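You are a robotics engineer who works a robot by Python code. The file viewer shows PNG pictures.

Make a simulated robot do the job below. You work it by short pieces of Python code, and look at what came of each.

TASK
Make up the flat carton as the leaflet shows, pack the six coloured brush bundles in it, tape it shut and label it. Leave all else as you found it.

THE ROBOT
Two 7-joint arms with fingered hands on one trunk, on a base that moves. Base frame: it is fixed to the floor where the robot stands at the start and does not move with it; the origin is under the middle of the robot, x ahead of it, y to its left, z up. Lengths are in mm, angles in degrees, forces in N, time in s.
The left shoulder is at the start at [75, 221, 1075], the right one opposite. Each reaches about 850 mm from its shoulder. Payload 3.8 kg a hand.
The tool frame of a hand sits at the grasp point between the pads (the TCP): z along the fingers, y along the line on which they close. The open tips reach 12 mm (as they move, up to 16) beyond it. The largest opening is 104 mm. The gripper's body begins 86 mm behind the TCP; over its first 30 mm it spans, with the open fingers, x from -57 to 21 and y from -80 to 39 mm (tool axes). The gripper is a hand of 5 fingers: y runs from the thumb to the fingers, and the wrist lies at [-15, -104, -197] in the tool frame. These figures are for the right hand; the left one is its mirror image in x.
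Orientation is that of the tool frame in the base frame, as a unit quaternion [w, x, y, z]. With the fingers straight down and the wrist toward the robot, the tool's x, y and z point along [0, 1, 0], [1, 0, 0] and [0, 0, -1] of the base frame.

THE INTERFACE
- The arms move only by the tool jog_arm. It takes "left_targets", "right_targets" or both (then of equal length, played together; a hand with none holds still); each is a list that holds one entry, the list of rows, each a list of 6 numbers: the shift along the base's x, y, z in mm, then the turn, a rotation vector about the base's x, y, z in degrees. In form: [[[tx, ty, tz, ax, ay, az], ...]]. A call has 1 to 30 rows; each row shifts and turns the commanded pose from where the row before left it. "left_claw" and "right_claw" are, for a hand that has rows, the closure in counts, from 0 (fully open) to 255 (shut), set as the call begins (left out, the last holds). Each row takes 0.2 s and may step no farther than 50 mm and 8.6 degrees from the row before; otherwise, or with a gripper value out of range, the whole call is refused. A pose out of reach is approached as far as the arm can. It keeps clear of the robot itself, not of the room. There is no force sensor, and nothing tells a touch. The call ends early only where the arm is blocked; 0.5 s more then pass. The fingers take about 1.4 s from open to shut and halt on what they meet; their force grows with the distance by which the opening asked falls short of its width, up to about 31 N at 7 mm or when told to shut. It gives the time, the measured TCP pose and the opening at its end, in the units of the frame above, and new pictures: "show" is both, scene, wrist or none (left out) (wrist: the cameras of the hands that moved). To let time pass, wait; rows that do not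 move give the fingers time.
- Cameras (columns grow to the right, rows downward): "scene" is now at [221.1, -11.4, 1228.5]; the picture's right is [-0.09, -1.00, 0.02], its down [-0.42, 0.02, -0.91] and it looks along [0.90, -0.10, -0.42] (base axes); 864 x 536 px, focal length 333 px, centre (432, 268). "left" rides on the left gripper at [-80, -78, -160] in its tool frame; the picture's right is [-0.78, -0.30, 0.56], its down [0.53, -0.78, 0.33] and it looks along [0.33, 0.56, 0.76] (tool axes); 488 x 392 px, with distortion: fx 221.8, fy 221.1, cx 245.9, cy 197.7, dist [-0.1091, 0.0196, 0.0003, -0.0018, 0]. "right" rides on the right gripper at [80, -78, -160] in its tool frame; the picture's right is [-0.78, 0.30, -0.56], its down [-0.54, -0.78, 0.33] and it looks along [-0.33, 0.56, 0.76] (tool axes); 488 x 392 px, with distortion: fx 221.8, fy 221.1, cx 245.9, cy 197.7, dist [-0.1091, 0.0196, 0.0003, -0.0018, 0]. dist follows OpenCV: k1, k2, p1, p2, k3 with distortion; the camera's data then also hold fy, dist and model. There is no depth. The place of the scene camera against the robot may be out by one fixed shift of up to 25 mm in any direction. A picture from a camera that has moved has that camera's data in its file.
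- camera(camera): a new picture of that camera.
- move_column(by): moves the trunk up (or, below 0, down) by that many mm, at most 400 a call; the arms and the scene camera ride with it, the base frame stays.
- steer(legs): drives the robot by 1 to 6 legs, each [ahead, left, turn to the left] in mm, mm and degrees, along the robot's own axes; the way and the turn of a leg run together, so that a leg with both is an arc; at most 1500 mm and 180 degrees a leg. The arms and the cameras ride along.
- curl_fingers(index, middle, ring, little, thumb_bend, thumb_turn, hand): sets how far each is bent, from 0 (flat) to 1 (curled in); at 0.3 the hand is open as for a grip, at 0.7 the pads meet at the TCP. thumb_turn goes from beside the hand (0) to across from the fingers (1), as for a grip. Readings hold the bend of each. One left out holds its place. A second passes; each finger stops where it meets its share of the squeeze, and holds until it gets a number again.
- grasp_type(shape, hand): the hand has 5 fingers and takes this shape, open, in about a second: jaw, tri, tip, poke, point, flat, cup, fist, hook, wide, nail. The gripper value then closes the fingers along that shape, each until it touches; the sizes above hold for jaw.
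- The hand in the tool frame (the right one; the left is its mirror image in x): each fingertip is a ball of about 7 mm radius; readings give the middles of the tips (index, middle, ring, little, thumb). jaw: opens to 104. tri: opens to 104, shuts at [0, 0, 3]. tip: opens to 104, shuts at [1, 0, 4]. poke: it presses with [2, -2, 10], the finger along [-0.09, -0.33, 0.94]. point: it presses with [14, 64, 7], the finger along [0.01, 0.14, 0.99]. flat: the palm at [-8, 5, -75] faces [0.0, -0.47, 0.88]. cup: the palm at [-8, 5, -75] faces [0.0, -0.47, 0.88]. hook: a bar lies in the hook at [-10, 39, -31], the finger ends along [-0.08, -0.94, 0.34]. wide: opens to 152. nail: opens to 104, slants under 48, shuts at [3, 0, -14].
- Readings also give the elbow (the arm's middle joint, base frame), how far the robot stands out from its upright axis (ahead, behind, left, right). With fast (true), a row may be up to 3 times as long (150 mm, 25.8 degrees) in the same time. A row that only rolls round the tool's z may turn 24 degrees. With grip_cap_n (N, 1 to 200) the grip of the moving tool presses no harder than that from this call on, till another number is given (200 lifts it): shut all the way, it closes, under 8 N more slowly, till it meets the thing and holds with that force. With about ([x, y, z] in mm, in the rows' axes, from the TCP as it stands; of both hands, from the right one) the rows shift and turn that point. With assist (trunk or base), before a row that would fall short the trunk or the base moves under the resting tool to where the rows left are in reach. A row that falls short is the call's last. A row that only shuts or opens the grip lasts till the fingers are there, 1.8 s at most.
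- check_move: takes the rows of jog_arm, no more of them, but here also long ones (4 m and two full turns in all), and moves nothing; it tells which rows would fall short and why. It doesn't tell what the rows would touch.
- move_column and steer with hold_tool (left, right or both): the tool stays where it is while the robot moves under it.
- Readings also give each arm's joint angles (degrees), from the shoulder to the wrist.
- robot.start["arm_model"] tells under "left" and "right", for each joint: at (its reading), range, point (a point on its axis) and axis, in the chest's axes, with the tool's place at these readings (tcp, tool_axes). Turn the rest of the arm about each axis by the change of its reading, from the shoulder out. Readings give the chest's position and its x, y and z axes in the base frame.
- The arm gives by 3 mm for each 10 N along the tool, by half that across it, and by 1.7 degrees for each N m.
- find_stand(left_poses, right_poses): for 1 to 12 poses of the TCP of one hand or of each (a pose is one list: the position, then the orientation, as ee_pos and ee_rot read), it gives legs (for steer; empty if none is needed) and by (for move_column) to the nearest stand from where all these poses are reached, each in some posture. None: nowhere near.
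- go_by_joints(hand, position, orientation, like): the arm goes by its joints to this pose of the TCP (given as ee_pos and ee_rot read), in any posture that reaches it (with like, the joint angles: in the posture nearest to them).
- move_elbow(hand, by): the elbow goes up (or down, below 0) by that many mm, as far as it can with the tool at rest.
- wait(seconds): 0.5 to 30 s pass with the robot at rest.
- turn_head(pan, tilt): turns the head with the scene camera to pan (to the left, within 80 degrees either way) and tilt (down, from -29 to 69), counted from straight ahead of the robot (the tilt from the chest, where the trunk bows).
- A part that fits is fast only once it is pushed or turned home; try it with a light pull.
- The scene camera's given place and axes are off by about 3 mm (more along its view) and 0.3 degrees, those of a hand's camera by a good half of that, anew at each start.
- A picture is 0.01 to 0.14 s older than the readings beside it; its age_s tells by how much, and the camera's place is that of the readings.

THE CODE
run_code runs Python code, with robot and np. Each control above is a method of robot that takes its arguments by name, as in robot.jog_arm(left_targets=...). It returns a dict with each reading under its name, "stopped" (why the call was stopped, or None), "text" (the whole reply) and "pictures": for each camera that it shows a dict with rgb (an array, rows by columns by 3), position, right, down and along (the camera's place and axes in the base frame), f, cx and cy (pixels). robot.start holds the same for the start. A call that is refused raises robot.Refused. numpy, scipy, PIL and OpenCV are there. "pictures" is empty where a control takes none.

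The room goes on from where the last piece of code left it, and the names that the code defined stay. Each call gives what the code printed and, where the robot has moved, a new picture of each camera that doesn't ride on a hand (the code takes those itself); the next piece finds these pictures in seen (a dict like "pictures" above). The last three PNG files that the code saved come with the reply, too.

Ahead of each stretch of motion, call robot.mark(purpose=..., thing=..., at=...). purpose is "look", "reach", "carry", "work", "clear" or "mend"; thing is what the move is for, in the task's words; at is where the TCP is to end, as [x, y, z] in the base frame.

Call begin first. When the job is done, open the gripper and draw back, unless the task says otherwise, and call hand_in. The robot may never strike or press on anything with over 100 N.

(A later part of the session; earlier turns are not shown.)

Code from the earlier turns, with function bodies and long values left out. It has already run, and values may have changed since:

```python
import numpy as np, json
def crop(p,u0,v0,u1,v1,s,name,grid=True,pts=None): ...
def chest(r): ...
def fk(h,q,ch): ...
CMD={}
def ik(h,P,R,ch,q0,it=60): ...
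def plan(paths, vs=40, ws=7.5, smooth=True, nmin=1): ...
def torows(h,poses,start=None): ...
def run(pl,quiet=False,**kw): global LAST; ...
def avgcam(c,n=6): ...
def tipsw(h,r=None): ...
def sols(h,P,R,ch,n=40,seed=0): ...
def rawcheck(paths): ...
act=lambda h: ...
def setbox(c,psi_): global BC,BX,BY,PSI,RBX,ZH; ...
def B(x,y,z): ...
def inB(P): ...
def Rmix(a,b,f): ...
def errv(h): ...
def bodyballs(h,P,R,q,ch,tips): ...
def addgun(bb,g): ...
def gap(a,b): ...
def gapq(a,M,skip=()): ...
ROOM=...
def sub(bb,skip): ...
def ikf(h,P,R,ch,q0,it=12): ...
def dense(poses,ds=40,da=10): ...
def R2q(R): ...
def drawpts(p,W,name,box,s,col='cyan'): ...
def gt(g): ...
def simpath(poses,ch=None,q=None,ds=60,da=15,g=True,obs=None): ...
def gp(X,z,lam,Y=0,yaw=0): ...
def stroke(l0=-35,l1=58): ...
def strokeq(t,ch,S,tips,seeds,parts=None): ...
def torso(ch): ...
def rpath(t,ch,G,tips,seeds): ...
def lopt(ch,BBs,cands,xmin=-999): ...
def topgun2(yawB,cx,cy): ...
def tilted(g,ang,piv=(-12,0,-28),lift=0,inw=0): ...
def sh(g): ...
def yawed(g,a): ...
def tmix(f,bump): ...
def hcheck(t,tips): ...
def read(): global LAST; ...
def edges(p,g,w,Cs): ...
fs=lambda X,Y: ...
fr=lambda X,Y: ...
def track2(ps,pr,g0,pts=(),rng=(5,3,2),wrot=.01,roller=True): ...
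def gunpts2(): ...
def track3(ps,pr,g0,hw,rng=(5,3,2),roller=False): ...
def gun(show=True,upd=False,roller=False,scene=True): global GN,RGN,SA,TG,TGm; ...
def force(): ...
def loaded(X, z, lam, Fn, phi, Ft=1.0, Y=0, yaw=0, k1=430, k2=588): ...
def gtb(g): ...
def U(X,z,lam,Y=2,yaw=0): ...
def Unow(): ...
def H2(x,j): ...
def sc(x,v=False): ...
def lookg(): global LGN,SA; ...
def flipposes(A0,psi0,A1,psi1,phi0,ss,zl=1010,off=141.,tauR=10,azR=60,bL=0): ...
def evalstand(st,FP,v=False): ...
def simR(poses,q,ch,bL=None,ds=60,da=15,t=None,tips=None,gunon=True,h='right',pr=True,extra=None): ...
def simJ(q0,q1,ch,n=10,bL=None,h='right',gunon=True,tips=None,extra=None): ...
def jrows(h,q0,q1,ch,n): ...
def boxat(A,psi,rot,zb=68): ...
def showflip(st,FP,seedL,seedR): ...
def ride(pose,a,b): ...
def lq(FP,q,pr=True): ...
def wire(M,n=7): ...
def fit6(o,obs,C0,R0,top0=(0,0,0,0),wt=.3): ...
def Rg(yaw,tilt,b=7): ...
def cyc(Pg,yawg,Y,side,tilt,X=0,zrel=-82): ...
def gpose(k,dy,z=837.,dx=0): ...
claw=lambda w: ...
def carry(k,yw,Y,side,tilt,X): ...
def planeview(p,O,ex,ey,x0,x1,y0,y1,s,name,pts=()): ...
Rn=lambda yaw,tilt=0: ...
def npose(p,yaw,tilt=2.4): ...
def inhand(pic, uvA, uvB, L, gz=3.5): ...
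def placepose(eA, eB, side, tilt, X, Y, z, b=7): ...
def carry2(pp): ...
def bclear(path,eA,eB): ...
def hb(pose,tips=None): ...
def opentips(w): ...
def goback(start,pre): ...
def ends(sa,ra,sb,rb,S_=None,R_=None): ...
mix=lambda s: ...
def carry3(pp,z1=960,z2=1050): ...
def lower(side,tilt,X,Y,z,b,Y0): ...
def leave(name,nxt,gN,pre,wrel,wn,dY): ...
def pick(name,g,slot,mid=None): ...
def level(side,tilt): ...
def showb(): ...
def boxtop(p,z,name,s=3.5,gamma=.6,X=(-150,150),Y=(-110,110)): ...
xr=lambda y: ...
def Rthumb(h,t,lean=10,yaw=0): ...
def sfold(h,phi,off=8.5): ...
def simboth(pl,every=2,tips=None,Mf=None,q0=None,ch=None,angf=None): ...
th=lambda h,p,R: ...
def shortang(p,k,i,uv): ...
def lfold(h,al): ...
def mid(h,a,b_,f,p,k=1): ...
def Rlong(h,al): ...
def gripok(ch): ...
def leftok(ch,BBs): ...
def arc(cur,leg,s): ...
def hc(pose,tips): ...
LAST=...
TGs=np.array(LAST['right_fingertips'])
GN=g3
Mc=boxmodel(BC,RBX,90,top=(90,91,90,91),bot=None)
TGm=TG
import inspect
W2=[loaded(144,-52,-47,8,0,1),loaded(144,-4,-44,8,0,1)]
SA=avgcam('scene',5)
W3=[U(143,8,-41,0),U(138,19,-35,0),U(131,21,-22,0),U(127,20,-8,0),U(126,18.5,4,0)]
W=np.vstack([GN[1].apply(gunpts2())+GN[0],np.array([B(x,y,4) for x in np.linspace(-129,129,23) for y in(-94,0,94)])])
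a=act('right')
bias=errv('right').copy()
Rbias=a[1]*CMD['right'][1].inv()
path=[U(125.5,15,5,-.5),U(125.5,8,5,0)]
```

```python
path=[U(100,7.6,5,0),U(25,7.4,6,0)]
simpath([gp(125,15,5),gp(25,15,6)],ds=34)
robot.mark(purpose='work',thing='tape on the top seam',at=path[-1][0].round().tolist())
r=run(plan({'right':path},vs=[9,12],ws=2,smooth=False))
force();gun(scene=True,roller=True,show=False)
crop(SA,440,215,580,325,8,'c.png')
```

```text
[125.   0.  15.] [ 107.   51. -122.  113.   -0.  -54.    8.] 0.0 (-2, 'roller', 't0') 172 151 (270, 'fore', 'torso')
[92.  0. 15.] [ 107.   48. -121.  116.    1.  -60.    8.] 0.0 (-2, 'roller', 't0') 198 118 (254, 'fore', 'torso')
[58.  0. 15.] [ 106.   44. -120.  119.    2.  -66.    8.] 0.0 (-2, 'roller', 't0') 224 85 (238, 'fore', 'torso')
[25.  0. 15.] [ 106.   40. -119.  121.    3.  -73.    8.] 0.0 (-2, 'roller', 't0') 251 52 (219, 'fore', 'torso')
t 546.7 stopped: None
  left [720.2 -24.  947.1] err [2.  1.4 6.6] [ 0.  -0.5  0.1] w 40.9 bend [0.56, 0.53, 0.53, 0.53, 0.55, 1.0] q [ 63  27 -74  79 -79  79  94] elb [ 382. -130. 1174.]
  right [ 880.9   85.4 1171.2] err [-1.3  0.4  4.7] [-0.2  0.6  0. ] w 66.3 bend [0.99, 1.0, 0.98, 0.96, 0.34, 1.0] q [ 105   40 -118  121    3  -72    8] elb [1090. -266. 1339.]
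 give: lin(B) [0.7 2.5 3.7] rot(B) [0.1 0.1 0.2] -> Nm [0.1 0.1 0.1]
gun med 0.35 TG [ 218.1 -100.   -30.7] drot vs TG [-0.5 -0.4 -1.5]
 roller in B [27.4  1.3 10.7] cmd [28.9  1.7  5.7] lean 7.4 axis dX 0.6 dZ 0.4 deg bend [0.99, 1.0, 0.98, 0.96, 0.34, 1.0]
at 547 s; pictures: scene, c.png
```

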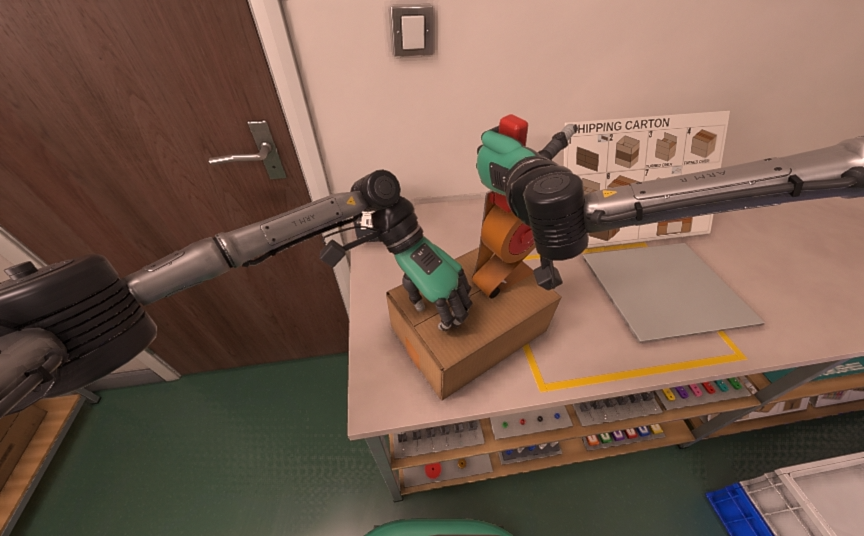

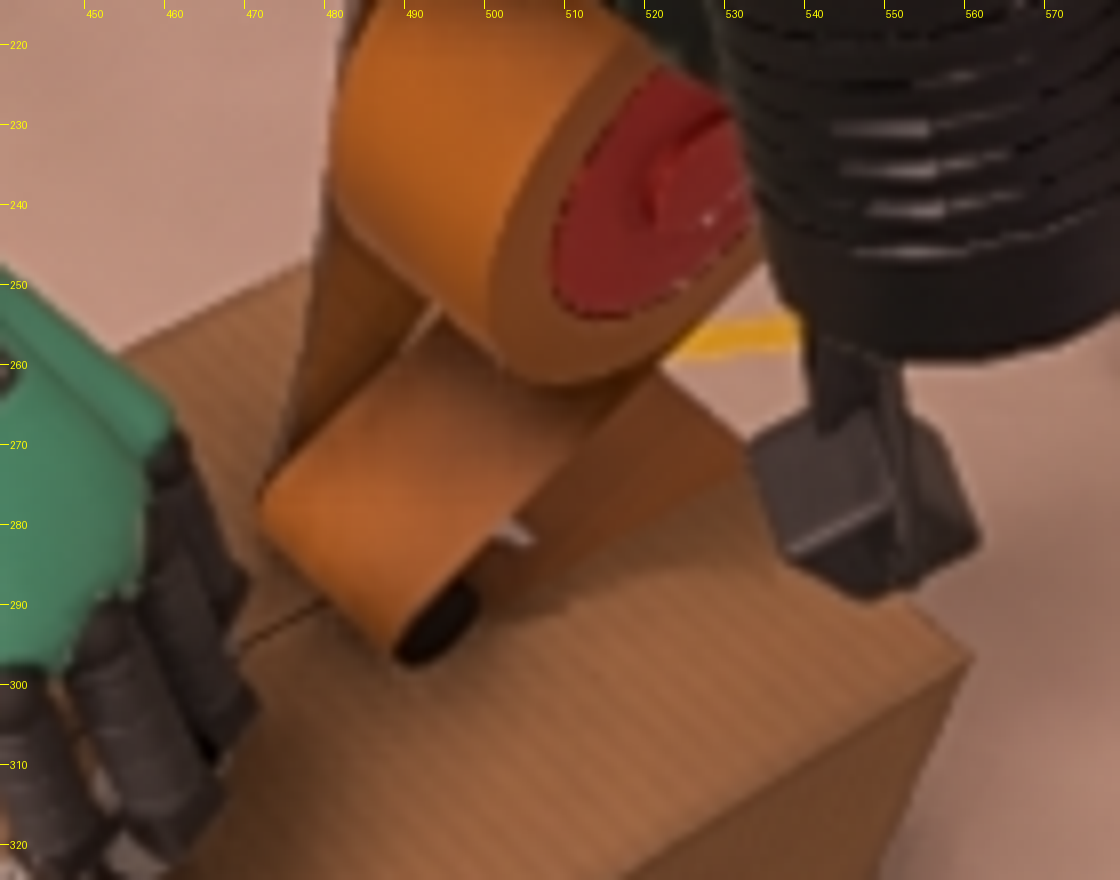

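```python
ch=chest(LAST);qR=np.array(LAST['right_joint angles']);qL=np.array(LAST['left_joint angles'])
P2,R2h,T2,tl=H2([21,-14,-32,-118,62],0)
Lc=CMD['left'];up=np.array([0,0,1.])
Lpath=[(Lc[0]+up*20,Lc[1]),((Lc[0]+P2)/2+up*26-BX*6,Rmix(Lc[1],R2h,.5)),(P2+up*14,R2h),(P2+up*1,R2h)]
bR=addgun(bodyballs('right',*act('right'),qR,ch,TGs),GN);q=qL.copy()
for P,R in dense([Lc]+Lpath,15,8):
    q,e=ikf('left',P,R,ch,q,30);bb=bodyballs('left',P,R,q,ch,T2);print(q.round(),round(e,1),gap(bb,bR),gapq(bb,Mc),gapq(bb,ROOM)[0],inB(R.apply(T2)+P)[[0,3,4]].round().tolist())
qH2=q.copy();bH2=bodyballs('left',P2,R2h,qH2,ch,T2)
print(rawcheck({'left':Lpath}))
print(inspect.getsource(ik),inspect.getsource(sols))
SK=[(25,13,6),(-40,13,7),(-118,13,9),(-135,18,25),(-153,14,43),(-156,-2,54),(-144,-9,57),(-144,-54,57),(-146,-54,38),(-182,-56,36)]
q,e=ikf('right',*gt(gp(*SK[4])),ch,np.array([50,-15,-105,83,-54,-103,-53.]),80)
for s in SK[4::-1]:
    q,e=ikf('right',*gt(gp(*s)),ch,q,60);print(s,q.round(),round(e,1),fk('right',q,ch)[2][3].round())
q,e=ikf('right',*gt(gp(*SK[4])),ch,np.array([50,-15,-105,83,-54,-103,-53.]),80)
for s in SK[4:]:
    P,R=gt(gp(*s));q,e=ikf('right',P,R,ch,q,60);bb=addgun(bodyballs('right',P,R,q,ch,TGs),gp(*s));print(s,q.round(),round(e,1),fk('right',q,ch)[2][3].round(),gap(bb,bH2),gap(sub(bb,['upper','fore']),torso(ch)))
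```

```text
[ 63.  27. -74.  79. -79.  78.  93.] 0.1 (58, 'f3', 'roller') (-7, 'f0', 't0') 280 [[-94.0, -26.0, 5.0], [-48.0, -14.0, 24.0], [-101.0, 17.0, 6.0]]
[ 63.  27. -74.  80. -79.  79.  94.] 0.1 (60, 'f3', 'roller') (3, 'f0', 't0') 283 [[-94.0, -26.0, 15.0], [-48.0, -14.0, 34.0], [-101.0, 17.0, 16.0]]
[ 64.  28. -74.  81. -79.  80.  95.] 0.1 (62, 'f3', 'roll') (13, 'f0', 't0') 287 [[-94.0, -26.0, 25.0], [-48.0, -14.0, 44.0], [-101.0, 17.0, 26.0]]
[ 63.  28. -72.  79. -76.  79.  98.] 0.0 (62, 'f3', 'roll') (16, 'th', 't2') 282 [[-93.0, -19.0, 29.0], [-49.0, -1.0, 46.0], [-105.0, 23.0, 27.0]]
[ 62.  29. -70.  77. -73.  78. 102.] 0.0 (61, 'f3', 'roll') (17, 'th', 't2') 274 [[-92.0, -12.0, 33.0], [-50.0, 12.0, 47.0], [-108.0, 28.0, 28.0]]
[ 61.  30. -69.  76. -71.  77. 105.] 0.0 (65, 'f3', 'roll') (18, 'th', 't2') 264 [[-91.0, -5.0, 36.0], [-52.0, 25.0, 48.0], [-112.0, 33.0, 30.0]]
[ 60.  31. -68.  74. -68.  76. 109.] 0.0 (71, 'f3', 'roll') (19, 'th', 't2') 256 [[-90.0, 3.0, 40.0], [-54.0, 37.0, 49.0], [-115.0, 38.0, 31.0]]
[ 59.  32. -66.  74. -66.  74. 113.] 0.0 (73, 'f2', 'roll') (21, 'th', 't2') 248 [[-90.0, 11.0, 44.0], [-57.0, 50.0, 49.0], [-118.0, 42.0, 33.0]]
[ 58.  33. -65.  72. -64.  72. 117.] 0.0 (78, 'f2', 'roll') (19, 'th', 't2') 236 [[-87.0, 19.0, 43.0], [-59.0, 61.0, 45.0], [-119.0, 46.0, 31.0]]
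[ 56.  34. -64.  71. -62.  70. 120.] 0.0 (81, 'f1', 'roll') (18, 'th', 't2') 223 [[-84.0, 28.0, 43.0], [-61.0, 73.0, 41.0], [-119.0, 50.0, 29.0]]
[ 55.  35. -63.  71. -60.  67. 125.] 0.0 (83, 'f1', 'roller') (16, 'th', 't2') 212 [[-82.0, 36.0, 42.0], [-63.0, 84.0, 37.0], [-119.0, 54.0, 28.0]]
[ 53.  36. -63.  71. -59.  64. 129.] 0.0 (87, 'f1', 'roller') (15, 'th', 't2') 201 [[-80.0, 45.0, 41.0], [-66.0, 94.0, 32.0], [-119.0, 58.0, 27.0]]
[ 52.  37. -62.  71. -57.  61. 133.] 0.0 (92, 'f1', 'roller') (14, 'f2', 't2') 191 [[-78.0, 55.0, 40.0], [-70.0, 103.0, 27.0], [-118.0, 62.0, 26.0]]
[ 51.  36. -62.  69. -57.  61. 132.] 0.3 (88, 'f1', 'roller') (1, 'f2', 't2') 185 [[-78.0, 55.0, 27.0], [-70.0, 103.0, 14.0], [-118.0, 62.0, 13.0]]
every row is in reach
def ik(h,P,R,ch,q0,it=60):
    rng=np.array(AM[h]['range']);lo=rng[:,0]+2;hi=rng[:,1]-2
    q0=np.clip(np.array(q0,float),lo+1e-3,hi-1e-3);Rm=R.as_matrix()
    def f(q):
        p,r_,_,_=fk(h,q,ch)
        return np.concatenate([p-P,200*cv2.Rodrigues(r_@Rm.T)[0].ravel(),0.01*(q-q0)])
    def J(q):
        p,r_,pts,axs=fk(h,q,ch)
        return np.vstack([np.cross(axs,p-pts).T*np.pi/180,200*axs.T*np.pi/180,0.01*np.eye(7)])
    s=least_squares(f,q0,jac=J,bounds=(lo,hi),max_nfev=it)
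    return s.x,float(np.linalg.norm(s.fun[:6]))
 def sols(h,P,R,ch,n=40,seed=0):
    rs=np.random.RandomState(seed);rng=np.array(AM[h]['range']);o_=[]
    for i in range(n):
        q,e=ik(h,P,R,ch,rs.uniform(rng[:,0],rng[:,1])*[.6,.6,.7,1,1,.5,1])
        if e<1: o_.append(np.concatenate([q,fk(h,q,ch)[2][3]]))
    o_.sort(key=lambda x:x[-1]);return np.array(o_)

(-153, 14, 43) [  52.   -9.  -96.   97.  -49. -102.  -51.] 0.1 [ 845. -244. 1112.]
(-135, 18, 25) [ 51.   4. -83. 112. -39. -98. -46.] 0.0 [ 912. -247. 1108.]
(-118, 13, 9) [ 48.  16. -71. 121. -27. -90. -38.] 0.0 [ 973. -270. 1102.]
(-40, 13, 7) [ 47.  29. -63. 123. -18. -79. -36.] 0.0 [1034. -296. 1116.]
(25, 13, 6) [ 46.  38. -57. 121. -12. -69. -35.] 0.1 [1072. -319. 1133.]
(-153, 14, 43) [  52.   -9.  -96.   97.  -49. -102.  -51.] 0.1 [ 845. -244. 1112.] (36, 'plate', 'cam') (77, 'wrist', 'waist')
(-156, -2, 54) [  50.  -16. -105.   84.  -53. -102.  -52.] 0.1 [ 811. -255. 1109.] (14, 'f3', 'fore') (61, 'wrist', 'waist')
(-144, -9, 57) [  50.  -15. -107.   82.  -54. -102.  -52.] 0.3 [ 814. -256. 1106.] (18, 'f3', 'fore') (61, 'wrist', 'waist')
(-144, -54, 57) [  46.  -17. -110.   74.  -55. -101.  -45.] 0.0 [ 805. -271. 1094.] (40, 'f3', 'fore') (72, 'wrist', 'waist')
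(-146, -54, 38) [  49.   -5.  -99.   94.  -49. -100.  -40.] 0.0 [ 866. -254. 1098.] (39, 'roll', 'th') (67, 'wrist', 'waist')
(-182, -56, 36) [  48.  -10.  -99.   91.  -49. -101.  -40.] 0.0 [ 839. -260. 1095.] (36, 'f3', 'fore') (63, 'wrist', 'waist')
at 547 s; pictures: scene
```

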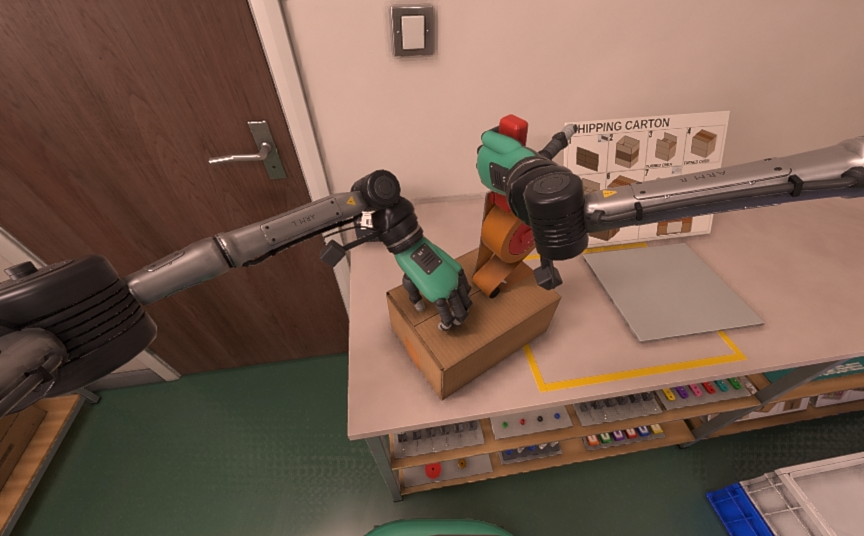

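```python
robot.mark(purpose='reach',thing='carton (steady it)',at=P2.round().tolist())
r=run(plan({'left':Lpath[:1]},vs=10),quiet=True)
r=run(plan({'left':Lpath[1:3]+[(P2+BX*2-BY*2+up*3,R2h),(P2+BX*3-BY*3-up*6.5,R2h)]},vs=[25,25,8,4],ws=7),left_claw=187)
print(inB(tipsw('left')).round(1));force()
SA=avgcam('scene',4)
W=np.array([B(x,y,4) for x in np.linspace(-129,129,23) for y in(-94,0,94)])
drawpts(SA,W,'c.png',(330,150,620,410),4)
```

```text
t 551.2 stopped: None
  left [691.9  36.1 950.9] err [-1.4  3.5  5.9] [ 0.2  0.  -0.1] w 27.5 bend [0.59, 0.59, 0.6, 0.59, 0.59, 1.0] q [ 52  35 -63  68 -57  61 132] elb [ 335. -165. 1141.]
  right [ 880.5   83.7 1172.3] err [-1.7 -1.3  5.8] [-0.2  0.6  0.2] w 66.3 bend [0.99, 1.0, 0.98, 0.96, 0.34, 1.0] q [ 105   40 -118  121    3  -72    8] elb [1090. -266. 1339.]
[[ -75.5   54.8   25.1]
 [ -72.1   68.6   16.3]
 [ -68.8   83.4   10.7]
 [ -65.   103.7   12.7]
 [-115.3   60.7   12.8]]
 give: lin(B) [-0.3  1.1  4.8] rot(B) [0.1 0.1 0.3] -> Nm [0.1 0.1 0.2]
at 551 s; pictures: scene, c.png
```

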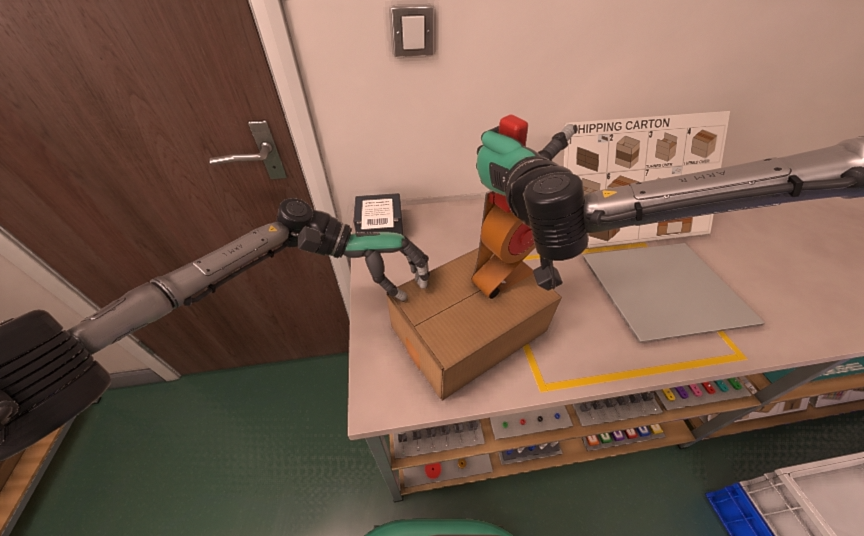

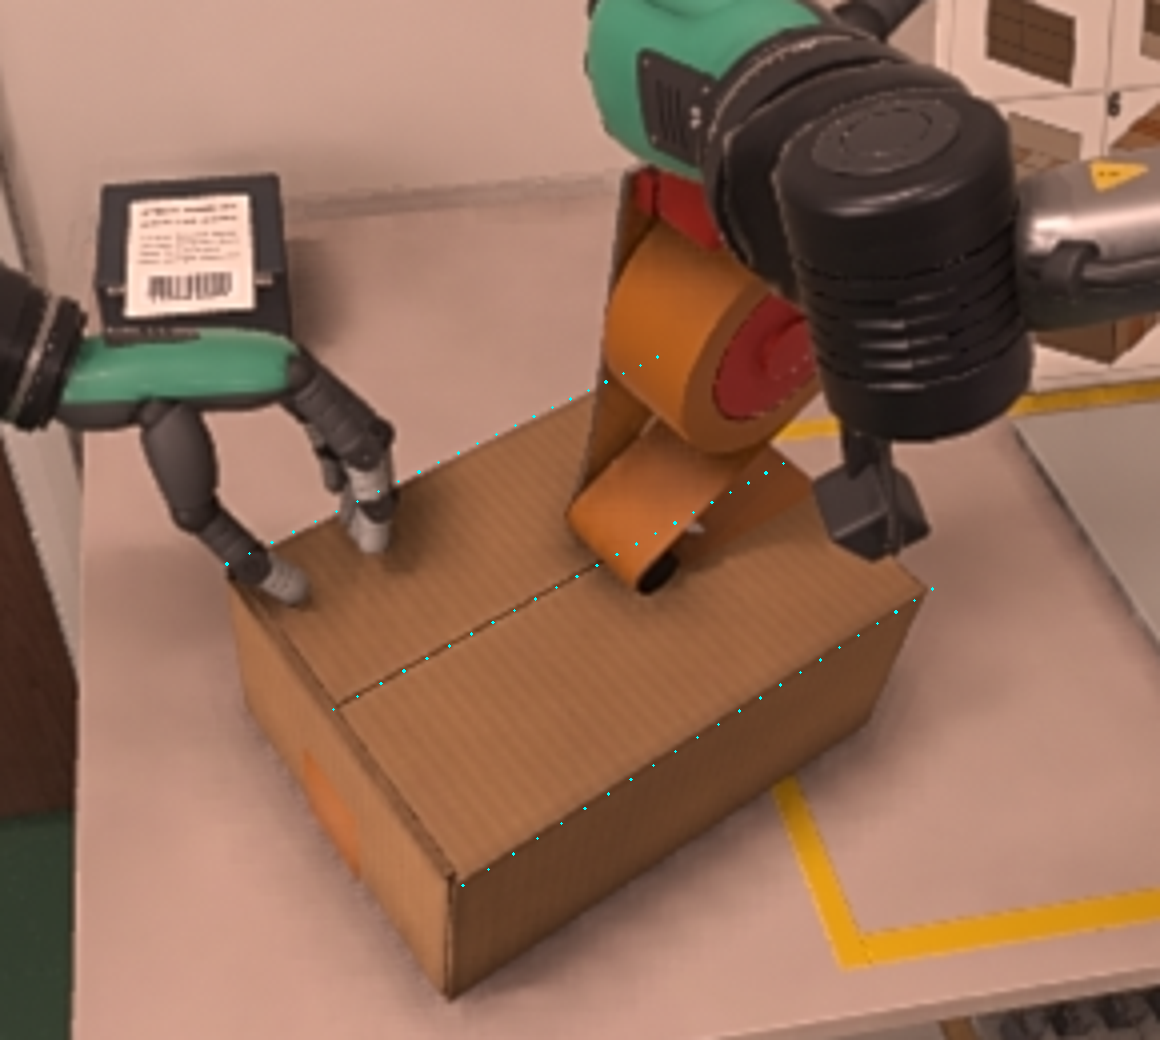

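```python
sv=CMD['right']
TOP=[U(-20,7.2,6,0),U(-70,7.2,7,0),U(-120,7.2,9,0)]
COR=[U(-124,15,11,0),U(-135,20,25,0),U(-153,15,43,0),U(-156,-2,54,0)]
WALL=[U(-148,-8,55,0),loaded(-145,-9,55,7,180,0),loaded(-145,-54,55.5,7.3,180,1),loaded(-146,-54,38,6,180,0),U(-182,-56,36,0)]
rr=robot.check_move(right_targets=[torows('right',TOP+COR+WALL)]);print(rr['text'][:900])
```

```text
every row is in reach
right fingertips at the last pose, as now bent (base frame): [[553.0, -89.0, 1084.0], [544.0, -90.0, 1096.0], [536.0, -94.0, 1107.0], [529.0, -97.0, 1116.0], [591.0, -93.0, 1155.0]]
at 551 s; pictures: scene
```

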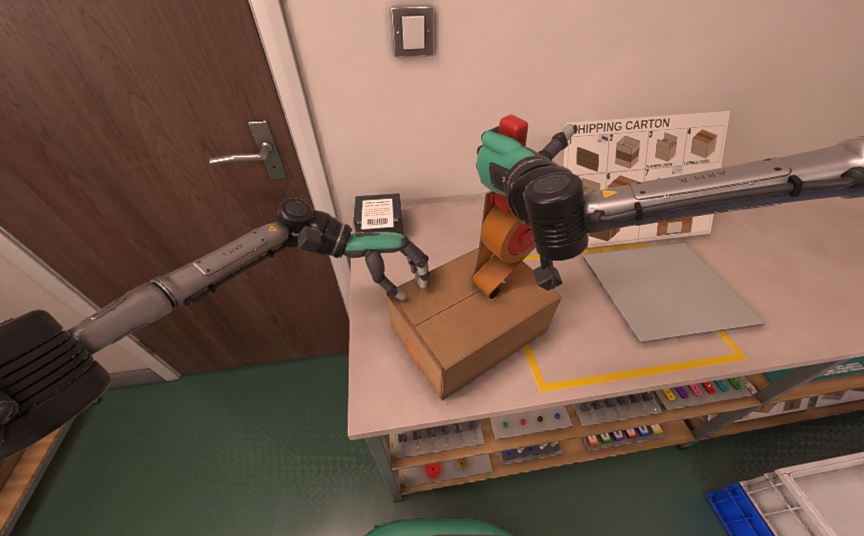

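```python
robot.mark(purpose='work',thing='tape on the top seam',at=TOP[-1][0].round().tolist())
r=run(plan({'right':TOP},vs=12,ws=2,smooth=False))
force();gun(scene=True,roller=True,show=False)
crop(SA,370,215,580,405,6,'c.png')
rr=robot.check_move(right_targets=[torows('right',COR+WALL)]);print(rr['text'][:600])
simpath([gp(-120,14,10),gp(-135,20,25),gp(-153,15,43),gp(-156,-2,54),gp(-145,-9,57),gp(-145,-54,57),gp(-146,-54,38)],ds=35,da=10)
```

```text
t 554.5 stopped: None
  left [693.7  34.9 953.3] err [0.4 2.3 8.3] [-0.2  0.2 -0. ] w 28.0 bend [0.59, 0.59, 0.59, 0.59, 0.59, 1.0] q [ 52  35 -63  68 -57  61 132] elb [ 339. -165. 1141.]
  right [ 738.3   22.  1175.8] err [ 0.6 -1.4  6. ] [-0.3  0.6 -0.3] w 66.3 bend [0.99, 1.0, 0.98, 0.96, 0.34, 1.0] q [ 100   15 -112  120   10  -97    8] elb [ 979. -198. 1328.]
 give: lin(B) [1.7 0.1 5. ] rot(B) [ 0.   0.1 -0.1] -> Nm [ 0.   0.1 -0.1]
gun med 0.28 TG [220.6 -94.1 -28.9] drot vs TG [ 0.2 -1.   0.7]
 roller in B [-119.5   -0.3   13. ] cmd [-116.1    1.7    5.6] lean 8.2 axis dX -0.4 dZ 0.9 deg bend [0.99, 1.0, 0.98, 0.96, 0.34, 1.0]
every row is in reach
right fingertips at the last pose, as now bent (base frame): [[553.0, -89.0, 1084.0], [544.0, -90.0, 1096.0], [537.0, -94.0, 1108.0], [530.0, -97.0, 1116.0], [592.0, -93.0, 1156.0]]
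[-120.   -0.   14.] [ 101.   14. -111.  120.   10.  -98.    7.] 0.0 (-3, 'roller', 't0') 291 28 (139, 'wrist', 'torso')
[-128.   -0.   17.] [ 101.    5. -112.  117.   10. -105.    3.] 0.0 (0, 'roller', 't0') 296 30 (114, 'wrist', 'torso')
[-135.   -0.   20.] [ 101.   -4. -114.  113.   10. -110.   -1.] 0.0 (6, 'roller', 't0') 301 33 (96, 'wrist', 'torso')
[-144.    0.   18.] [  57.   -2.  -93.  105.  -40. -103.  -46.] 0.1 (8, 'roller', 't3') 304 32 (83, 'wrist', 'torso')
[-153.    0.   15.] [  57.  -10.  -99.   97.  -44. -105.  -49.] 0.1 (12, 'roller', 't3') 307 35 (75, 'fore', 'torso')
[-155.    0.    6.] [  56.  -13. -103.   91.  -46. -105.  -49.] 0.0 (10, 'roller', 't3') 307 24 (65, 'fore', 'waist')
[-156.    0.   -2.] [  54.  -17. -108.   84.  -48. -105.  -50.] 0.0 (11, 'roller', 't3') 306 12 (54, 'fore', 'waist')
[-145.   -0.   -9.] [  54.  -17. -110.   82.  -49. -105.  -49.] 0.0 (-1, 'roller', 'w3') 301 16 (53, 'fore', 'waist')
[-145.   -0.  -32.] [  52.  -17. -112.   78.  -49. -104.  -46.] 0.0 (-1, 'roller', 'w3') 300 26 (54, 'fore', 'waist')
[-145.   -0.  -54.] [  50.  -18. -114.   74.  -50. -103.  -43.] 0.0 (-1, 'roller', 'w3') 301 39 (55, 'fore', 'waist')
[-145.   -0.  -54.] [  52.  -12. -108.   85.  -47. -104.  -41.] 0.0 (0, 'roller', 'w3') 299 35 (60, 'fore', 'waist')
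[-146.   -0.  -54.] [  53.   -5. -102.   94.  -44. -103.  -38.] 0.0 (-3, 'blade', 'w3') 298 38 (68, 'wrist', 'waist')
at 554 s; pictures: scene, c.png
```

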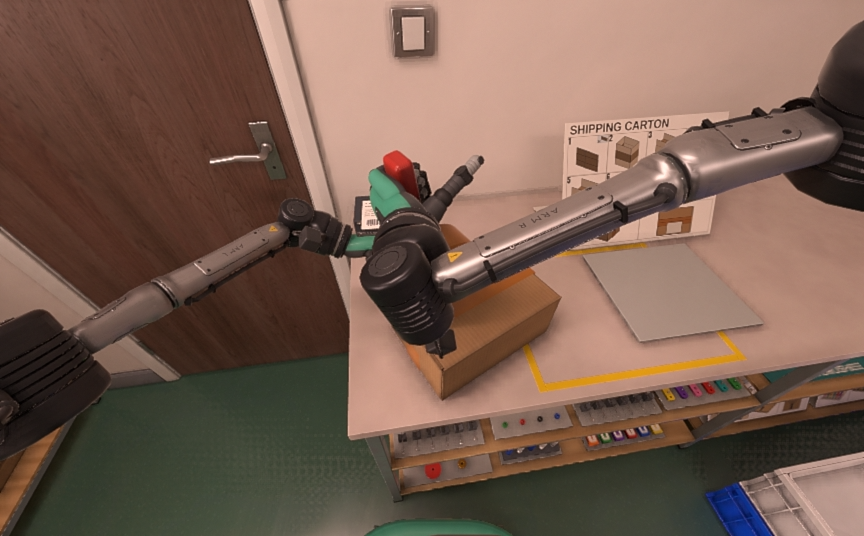

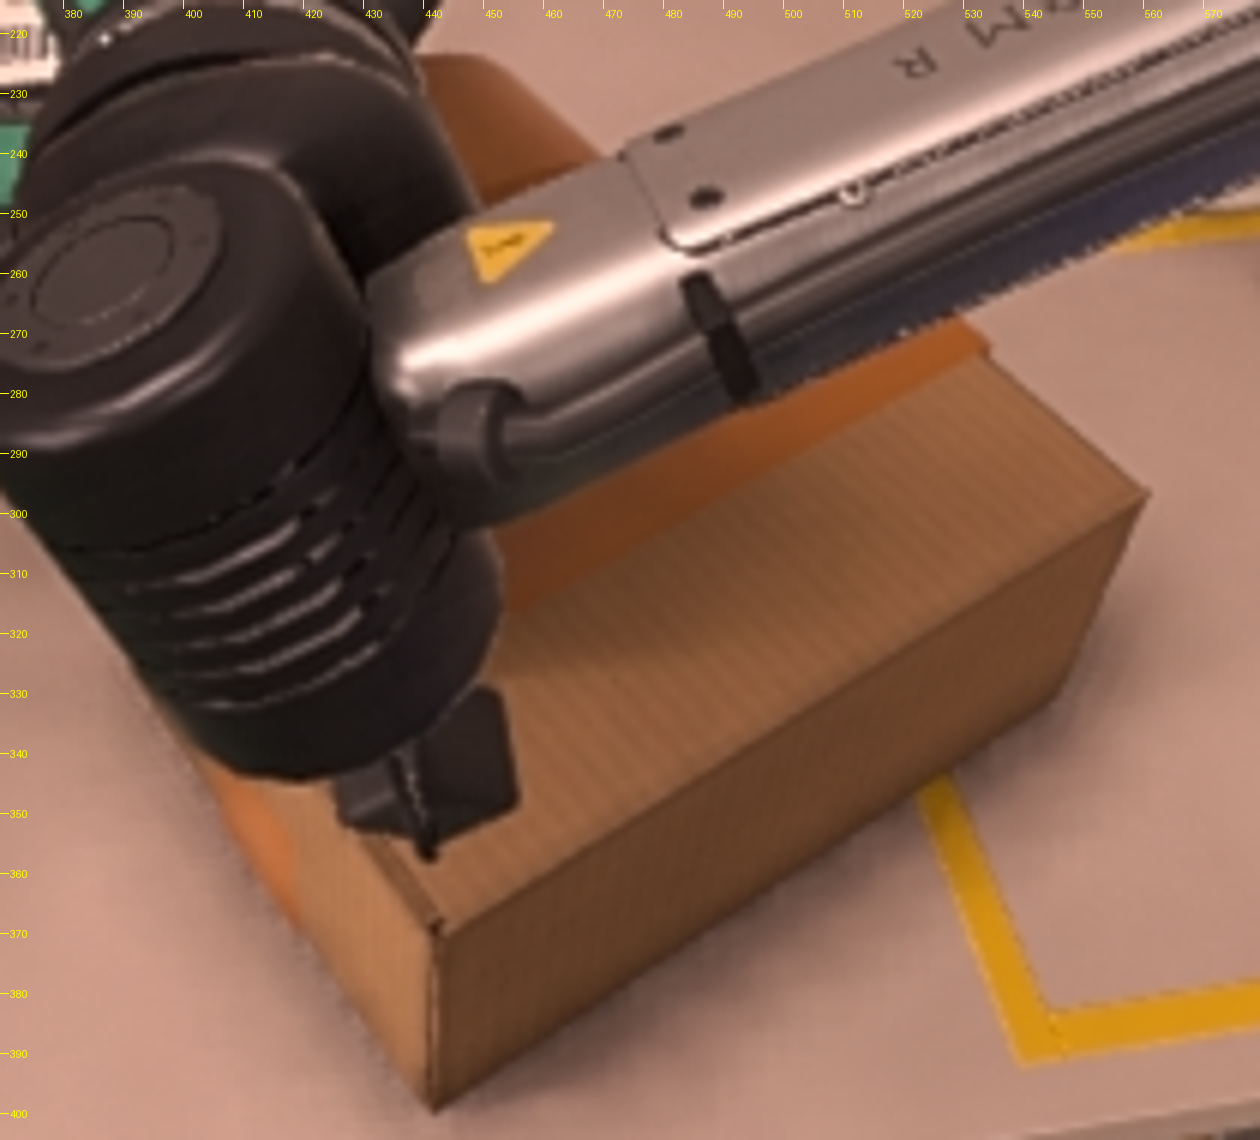

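```python
LGN=avgcam('left',3);crop(LGN,150,150,450,392,4,'l0.png')
COR=[U(-125,7.5,9,0),U(-127,16,12,0),U(-137,20,25,0),U(-153,15,43,0),U(-156,-2,54,0)]
robot.mark(purpose='work',thing='tape on the top seam',at=COR[-1][0].round().tolist())
r=run(plan({'right':COR},vs=[5,6,25,25,25],ws=3.5))
force();gun(scene=False,show=False)
SA=avgcam('scene',4);LGN=avgcam('left',3)
W=np.vstack([GN[1].apply(gunpts2())+GN[0],np.array([B(-133,y,z) for y in np.linspace(-94,94,15) for z in(2,-110)])])
drawpts(SA,W,'g.png',(250,150,580,420),4);drawpts(LGN,W,'l.png',(0,0,488,392),2.5)
```

```text
t 559.1 stopped: None
  left [694.1  35.4 953.2] err [0.8 2.8 8.2] [-0.2  0.2 -0. ] w 28.1 bend [0.59, 0.59, 0.59, 0.59, 0.59, 1.0] q [ 52  35 -63  68 -57  61 132] elb [ 339. -165. 1141.]
  right [ 540.2  -61.9 1137.6] err [2.9 0.2 2.2] [-0.   0.3  0.4] w 67.4 bend [0.99, 0.99, 0.98, 0.96, 0.34, 1.0] q [  64  -19 -115   85  -35 -111  -43] elb [ 801. -219. 1164.]
 give: lin(B) [4.4 0.7 1.1] rot(B) [ 0.2 -0.2  0.6] -> Nm [ 0.1 -0.1  0.3]
gun med 0.12 TG [223.3 -95.9 -31.2] drot vs TG [ 0.8 -1.   2. ]
 roller in B [-155.6    0.8   -6.8] cmd [-152.3    2.3   -2. ] lean 52.2 axis dX -0.7 dZ -0.3 deg bend [0.99, 0.99, 0.98, 0.96, 0.34, 1.0]
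at 559 s; pictures: scene, l0.png, g.png, l.png
```

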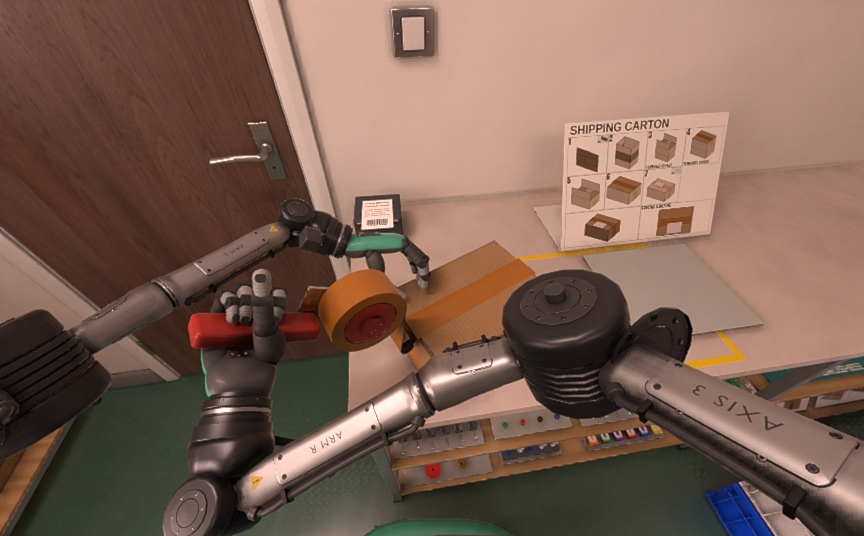

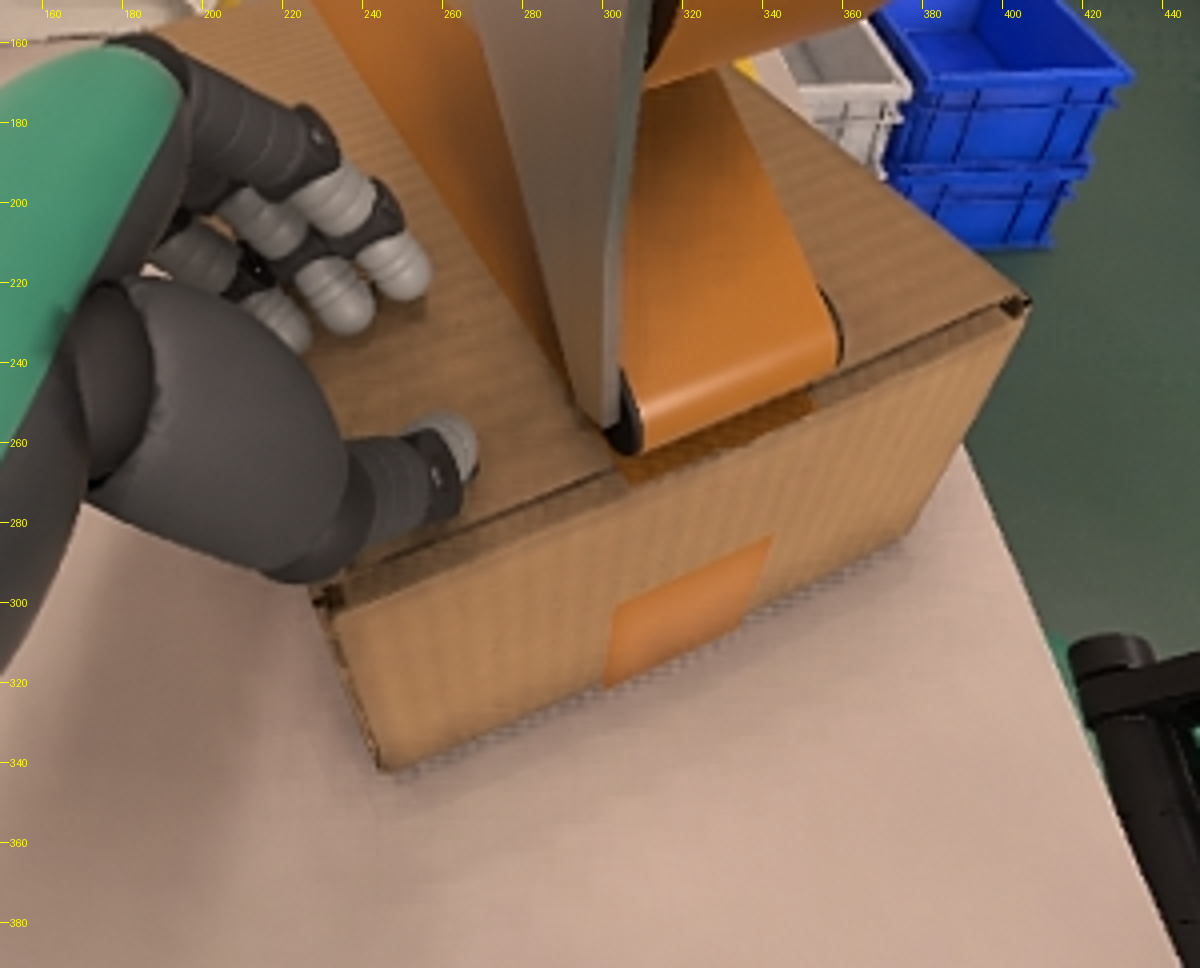

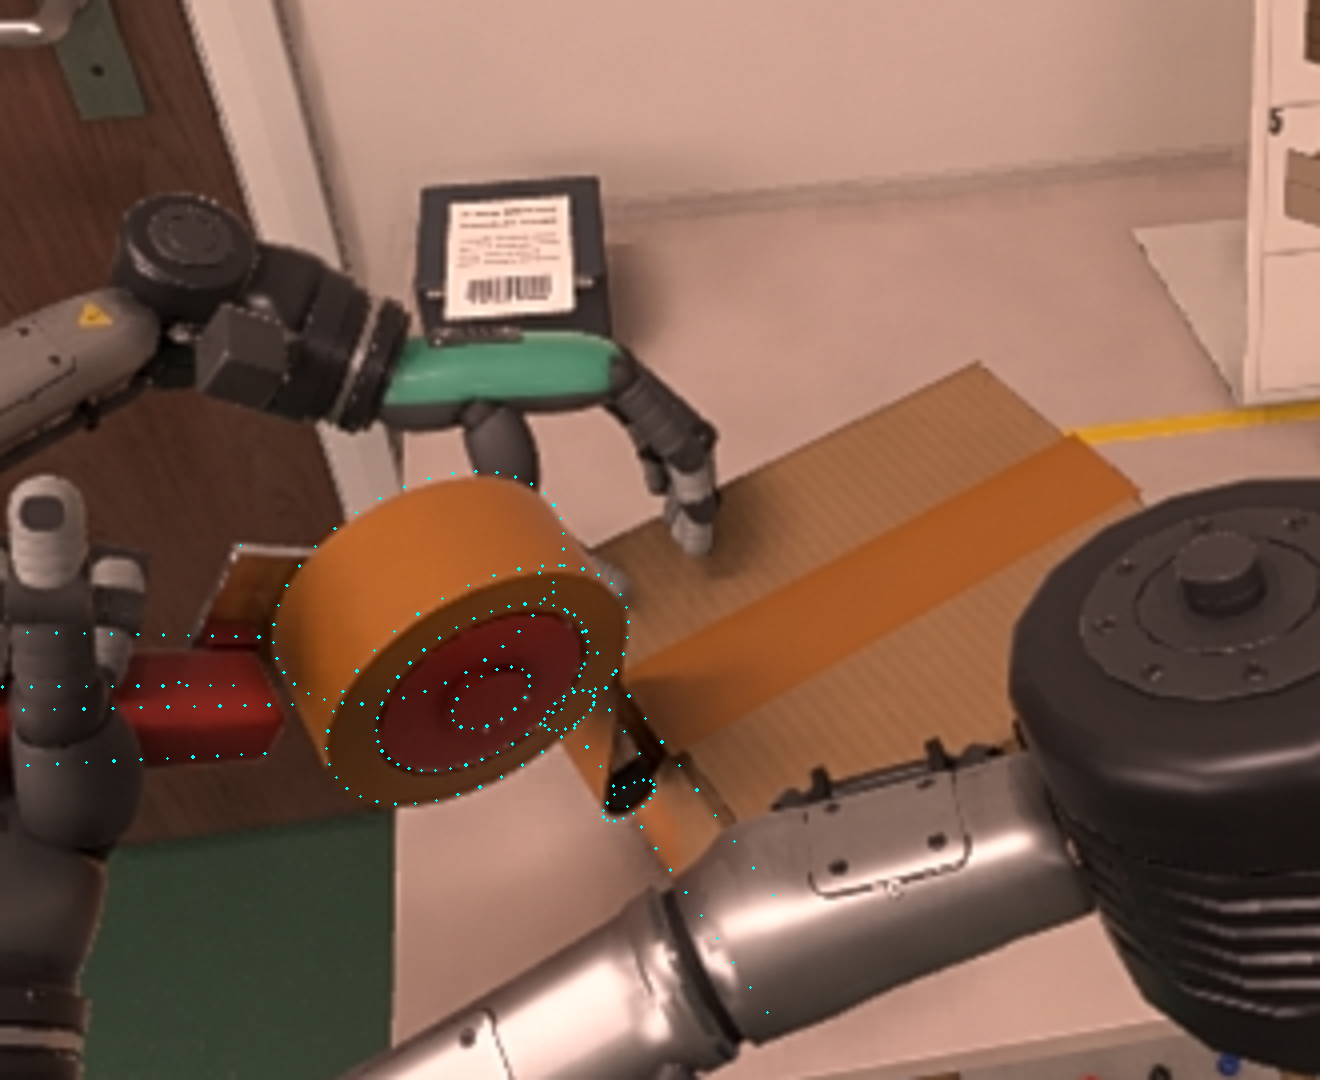

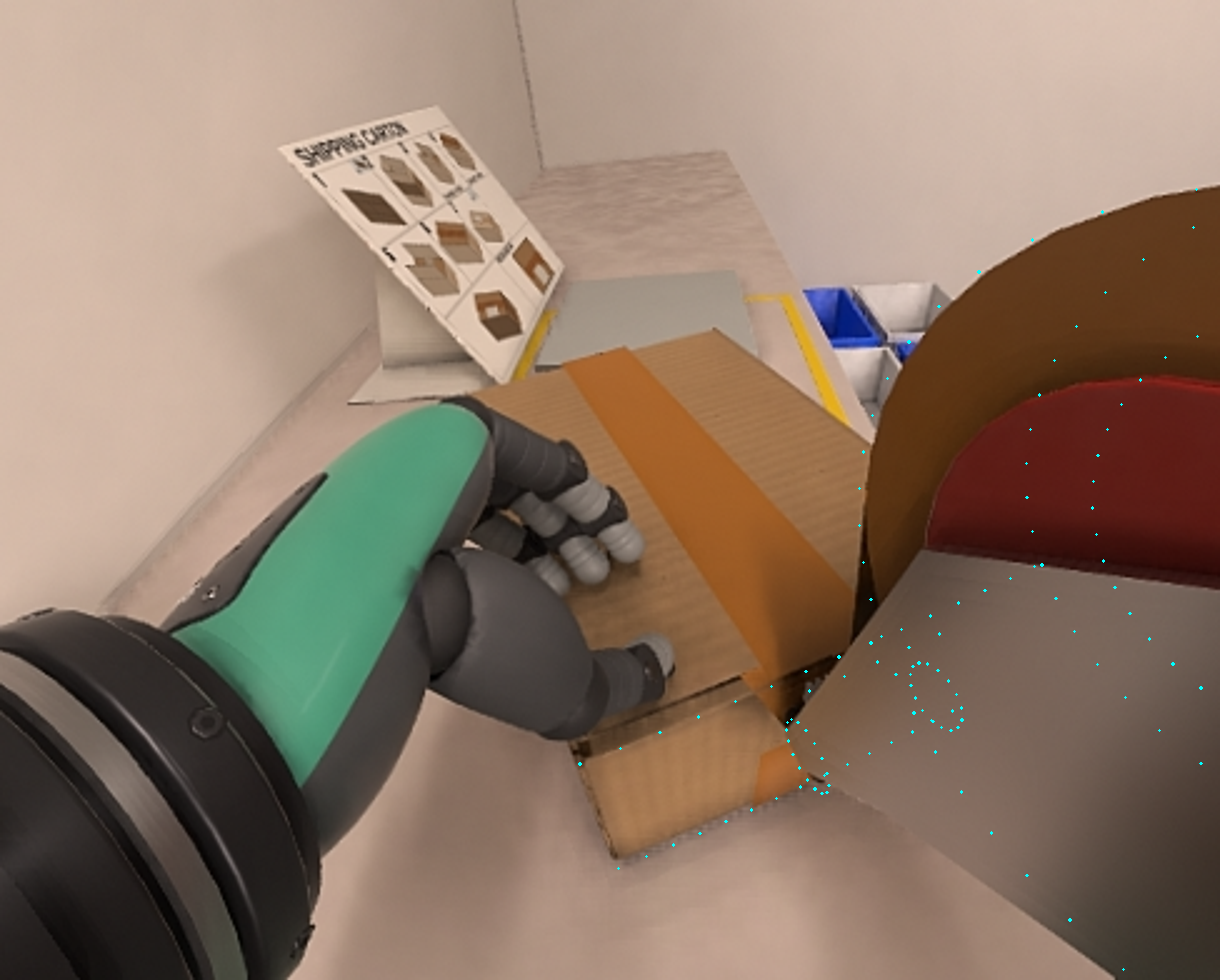

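```python
TG=TGm;a=act('right');HT=a[1].inv().apply(GN[1].apply([238,-38,0])+GN[0]-a[0]);bias=errv('right').copy();Rbias=a[1]*CMD['right'][1].inv();e0=bias.copy();er0=Rbias
print(Unow())
path=[U(-147,-8.5,54,0),loaded(-145,-9,54.5,7,180,0,Y=0)]
full=path+[loaded(-145,-55,55.5,7.3,180,1,Y=0),loaded(-146,-55,38,6,180,0,Y=0)]
print(rawcheck({'right':full}))
robot.mark(purpose='work',thing='tape tail on the end wall',at=path[-1][0].round().tolist())
r=run(plan({'right':path},vs=[6,4],ws=1.2))
def lookg():
    global SA,LGN
    force();gun(scene=False,show=False)
    SA=avgcam('scene',4);LGN=avgcam('left',3)
    W=np.vstack([GN[1].apply(gunpts2())+GN[0],np.array([B(-133,y,z) for y in np.linspace(-94,94,15) for z in(2,-110)])])
    drawpts(SA,W,'g.png',(340,260,500,410),7);drawpts(LGN,W,'l.png',(180,200,420,392),5)
lookg()
```

```text
(array([-155.6,    0.8,   -6.8]), np.float64(52.2), array([-0.7, -0.3]))
every row is in reach

t 561.2 stopped: None
  left [694.8  34.7 952.8] err [1.5 2.1 7.8] [-0.  -0.4 -0. ] w 28.3 bend [0.59, 0.59, 0.59, 0.59, 0.6, 1.0] q [ 51  35 -63  69 -57  61 132] elb [ 339. -164. 1137.]
  right [ 538.7  -63.8 1133.8] err [-1.3 -1.4  3.5] [-0.3  1.  -0.1] w 67.5 bend [0.99, 0.99, 0.98, 0.96, 0.34, 1.0] q [  56  -15 -111   85  -49 -104  -53] elb [ 817. -235. 1127.]
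 give: lin(B) [-4.5  0.2  1.3] rot(B) [ 0.   0.8 -0.5] -> Nm [ 0.   0.5 -0.3]
gun med 0.12 TG [224.  -95.5 -30.9] drot vs TG [ 0.4 -0.2 -0.2]
 roller in B [-132.1   -1.     5.3] cmd [-128.    -0.5    4.2] lean 59.2 axis dX -0.9 dZ -0.2 deg bend [0.99, 0.99, 0.98, 0.96, 0.34, 1.0]
at 561 s; pictures: scene, g.png, l.png
```

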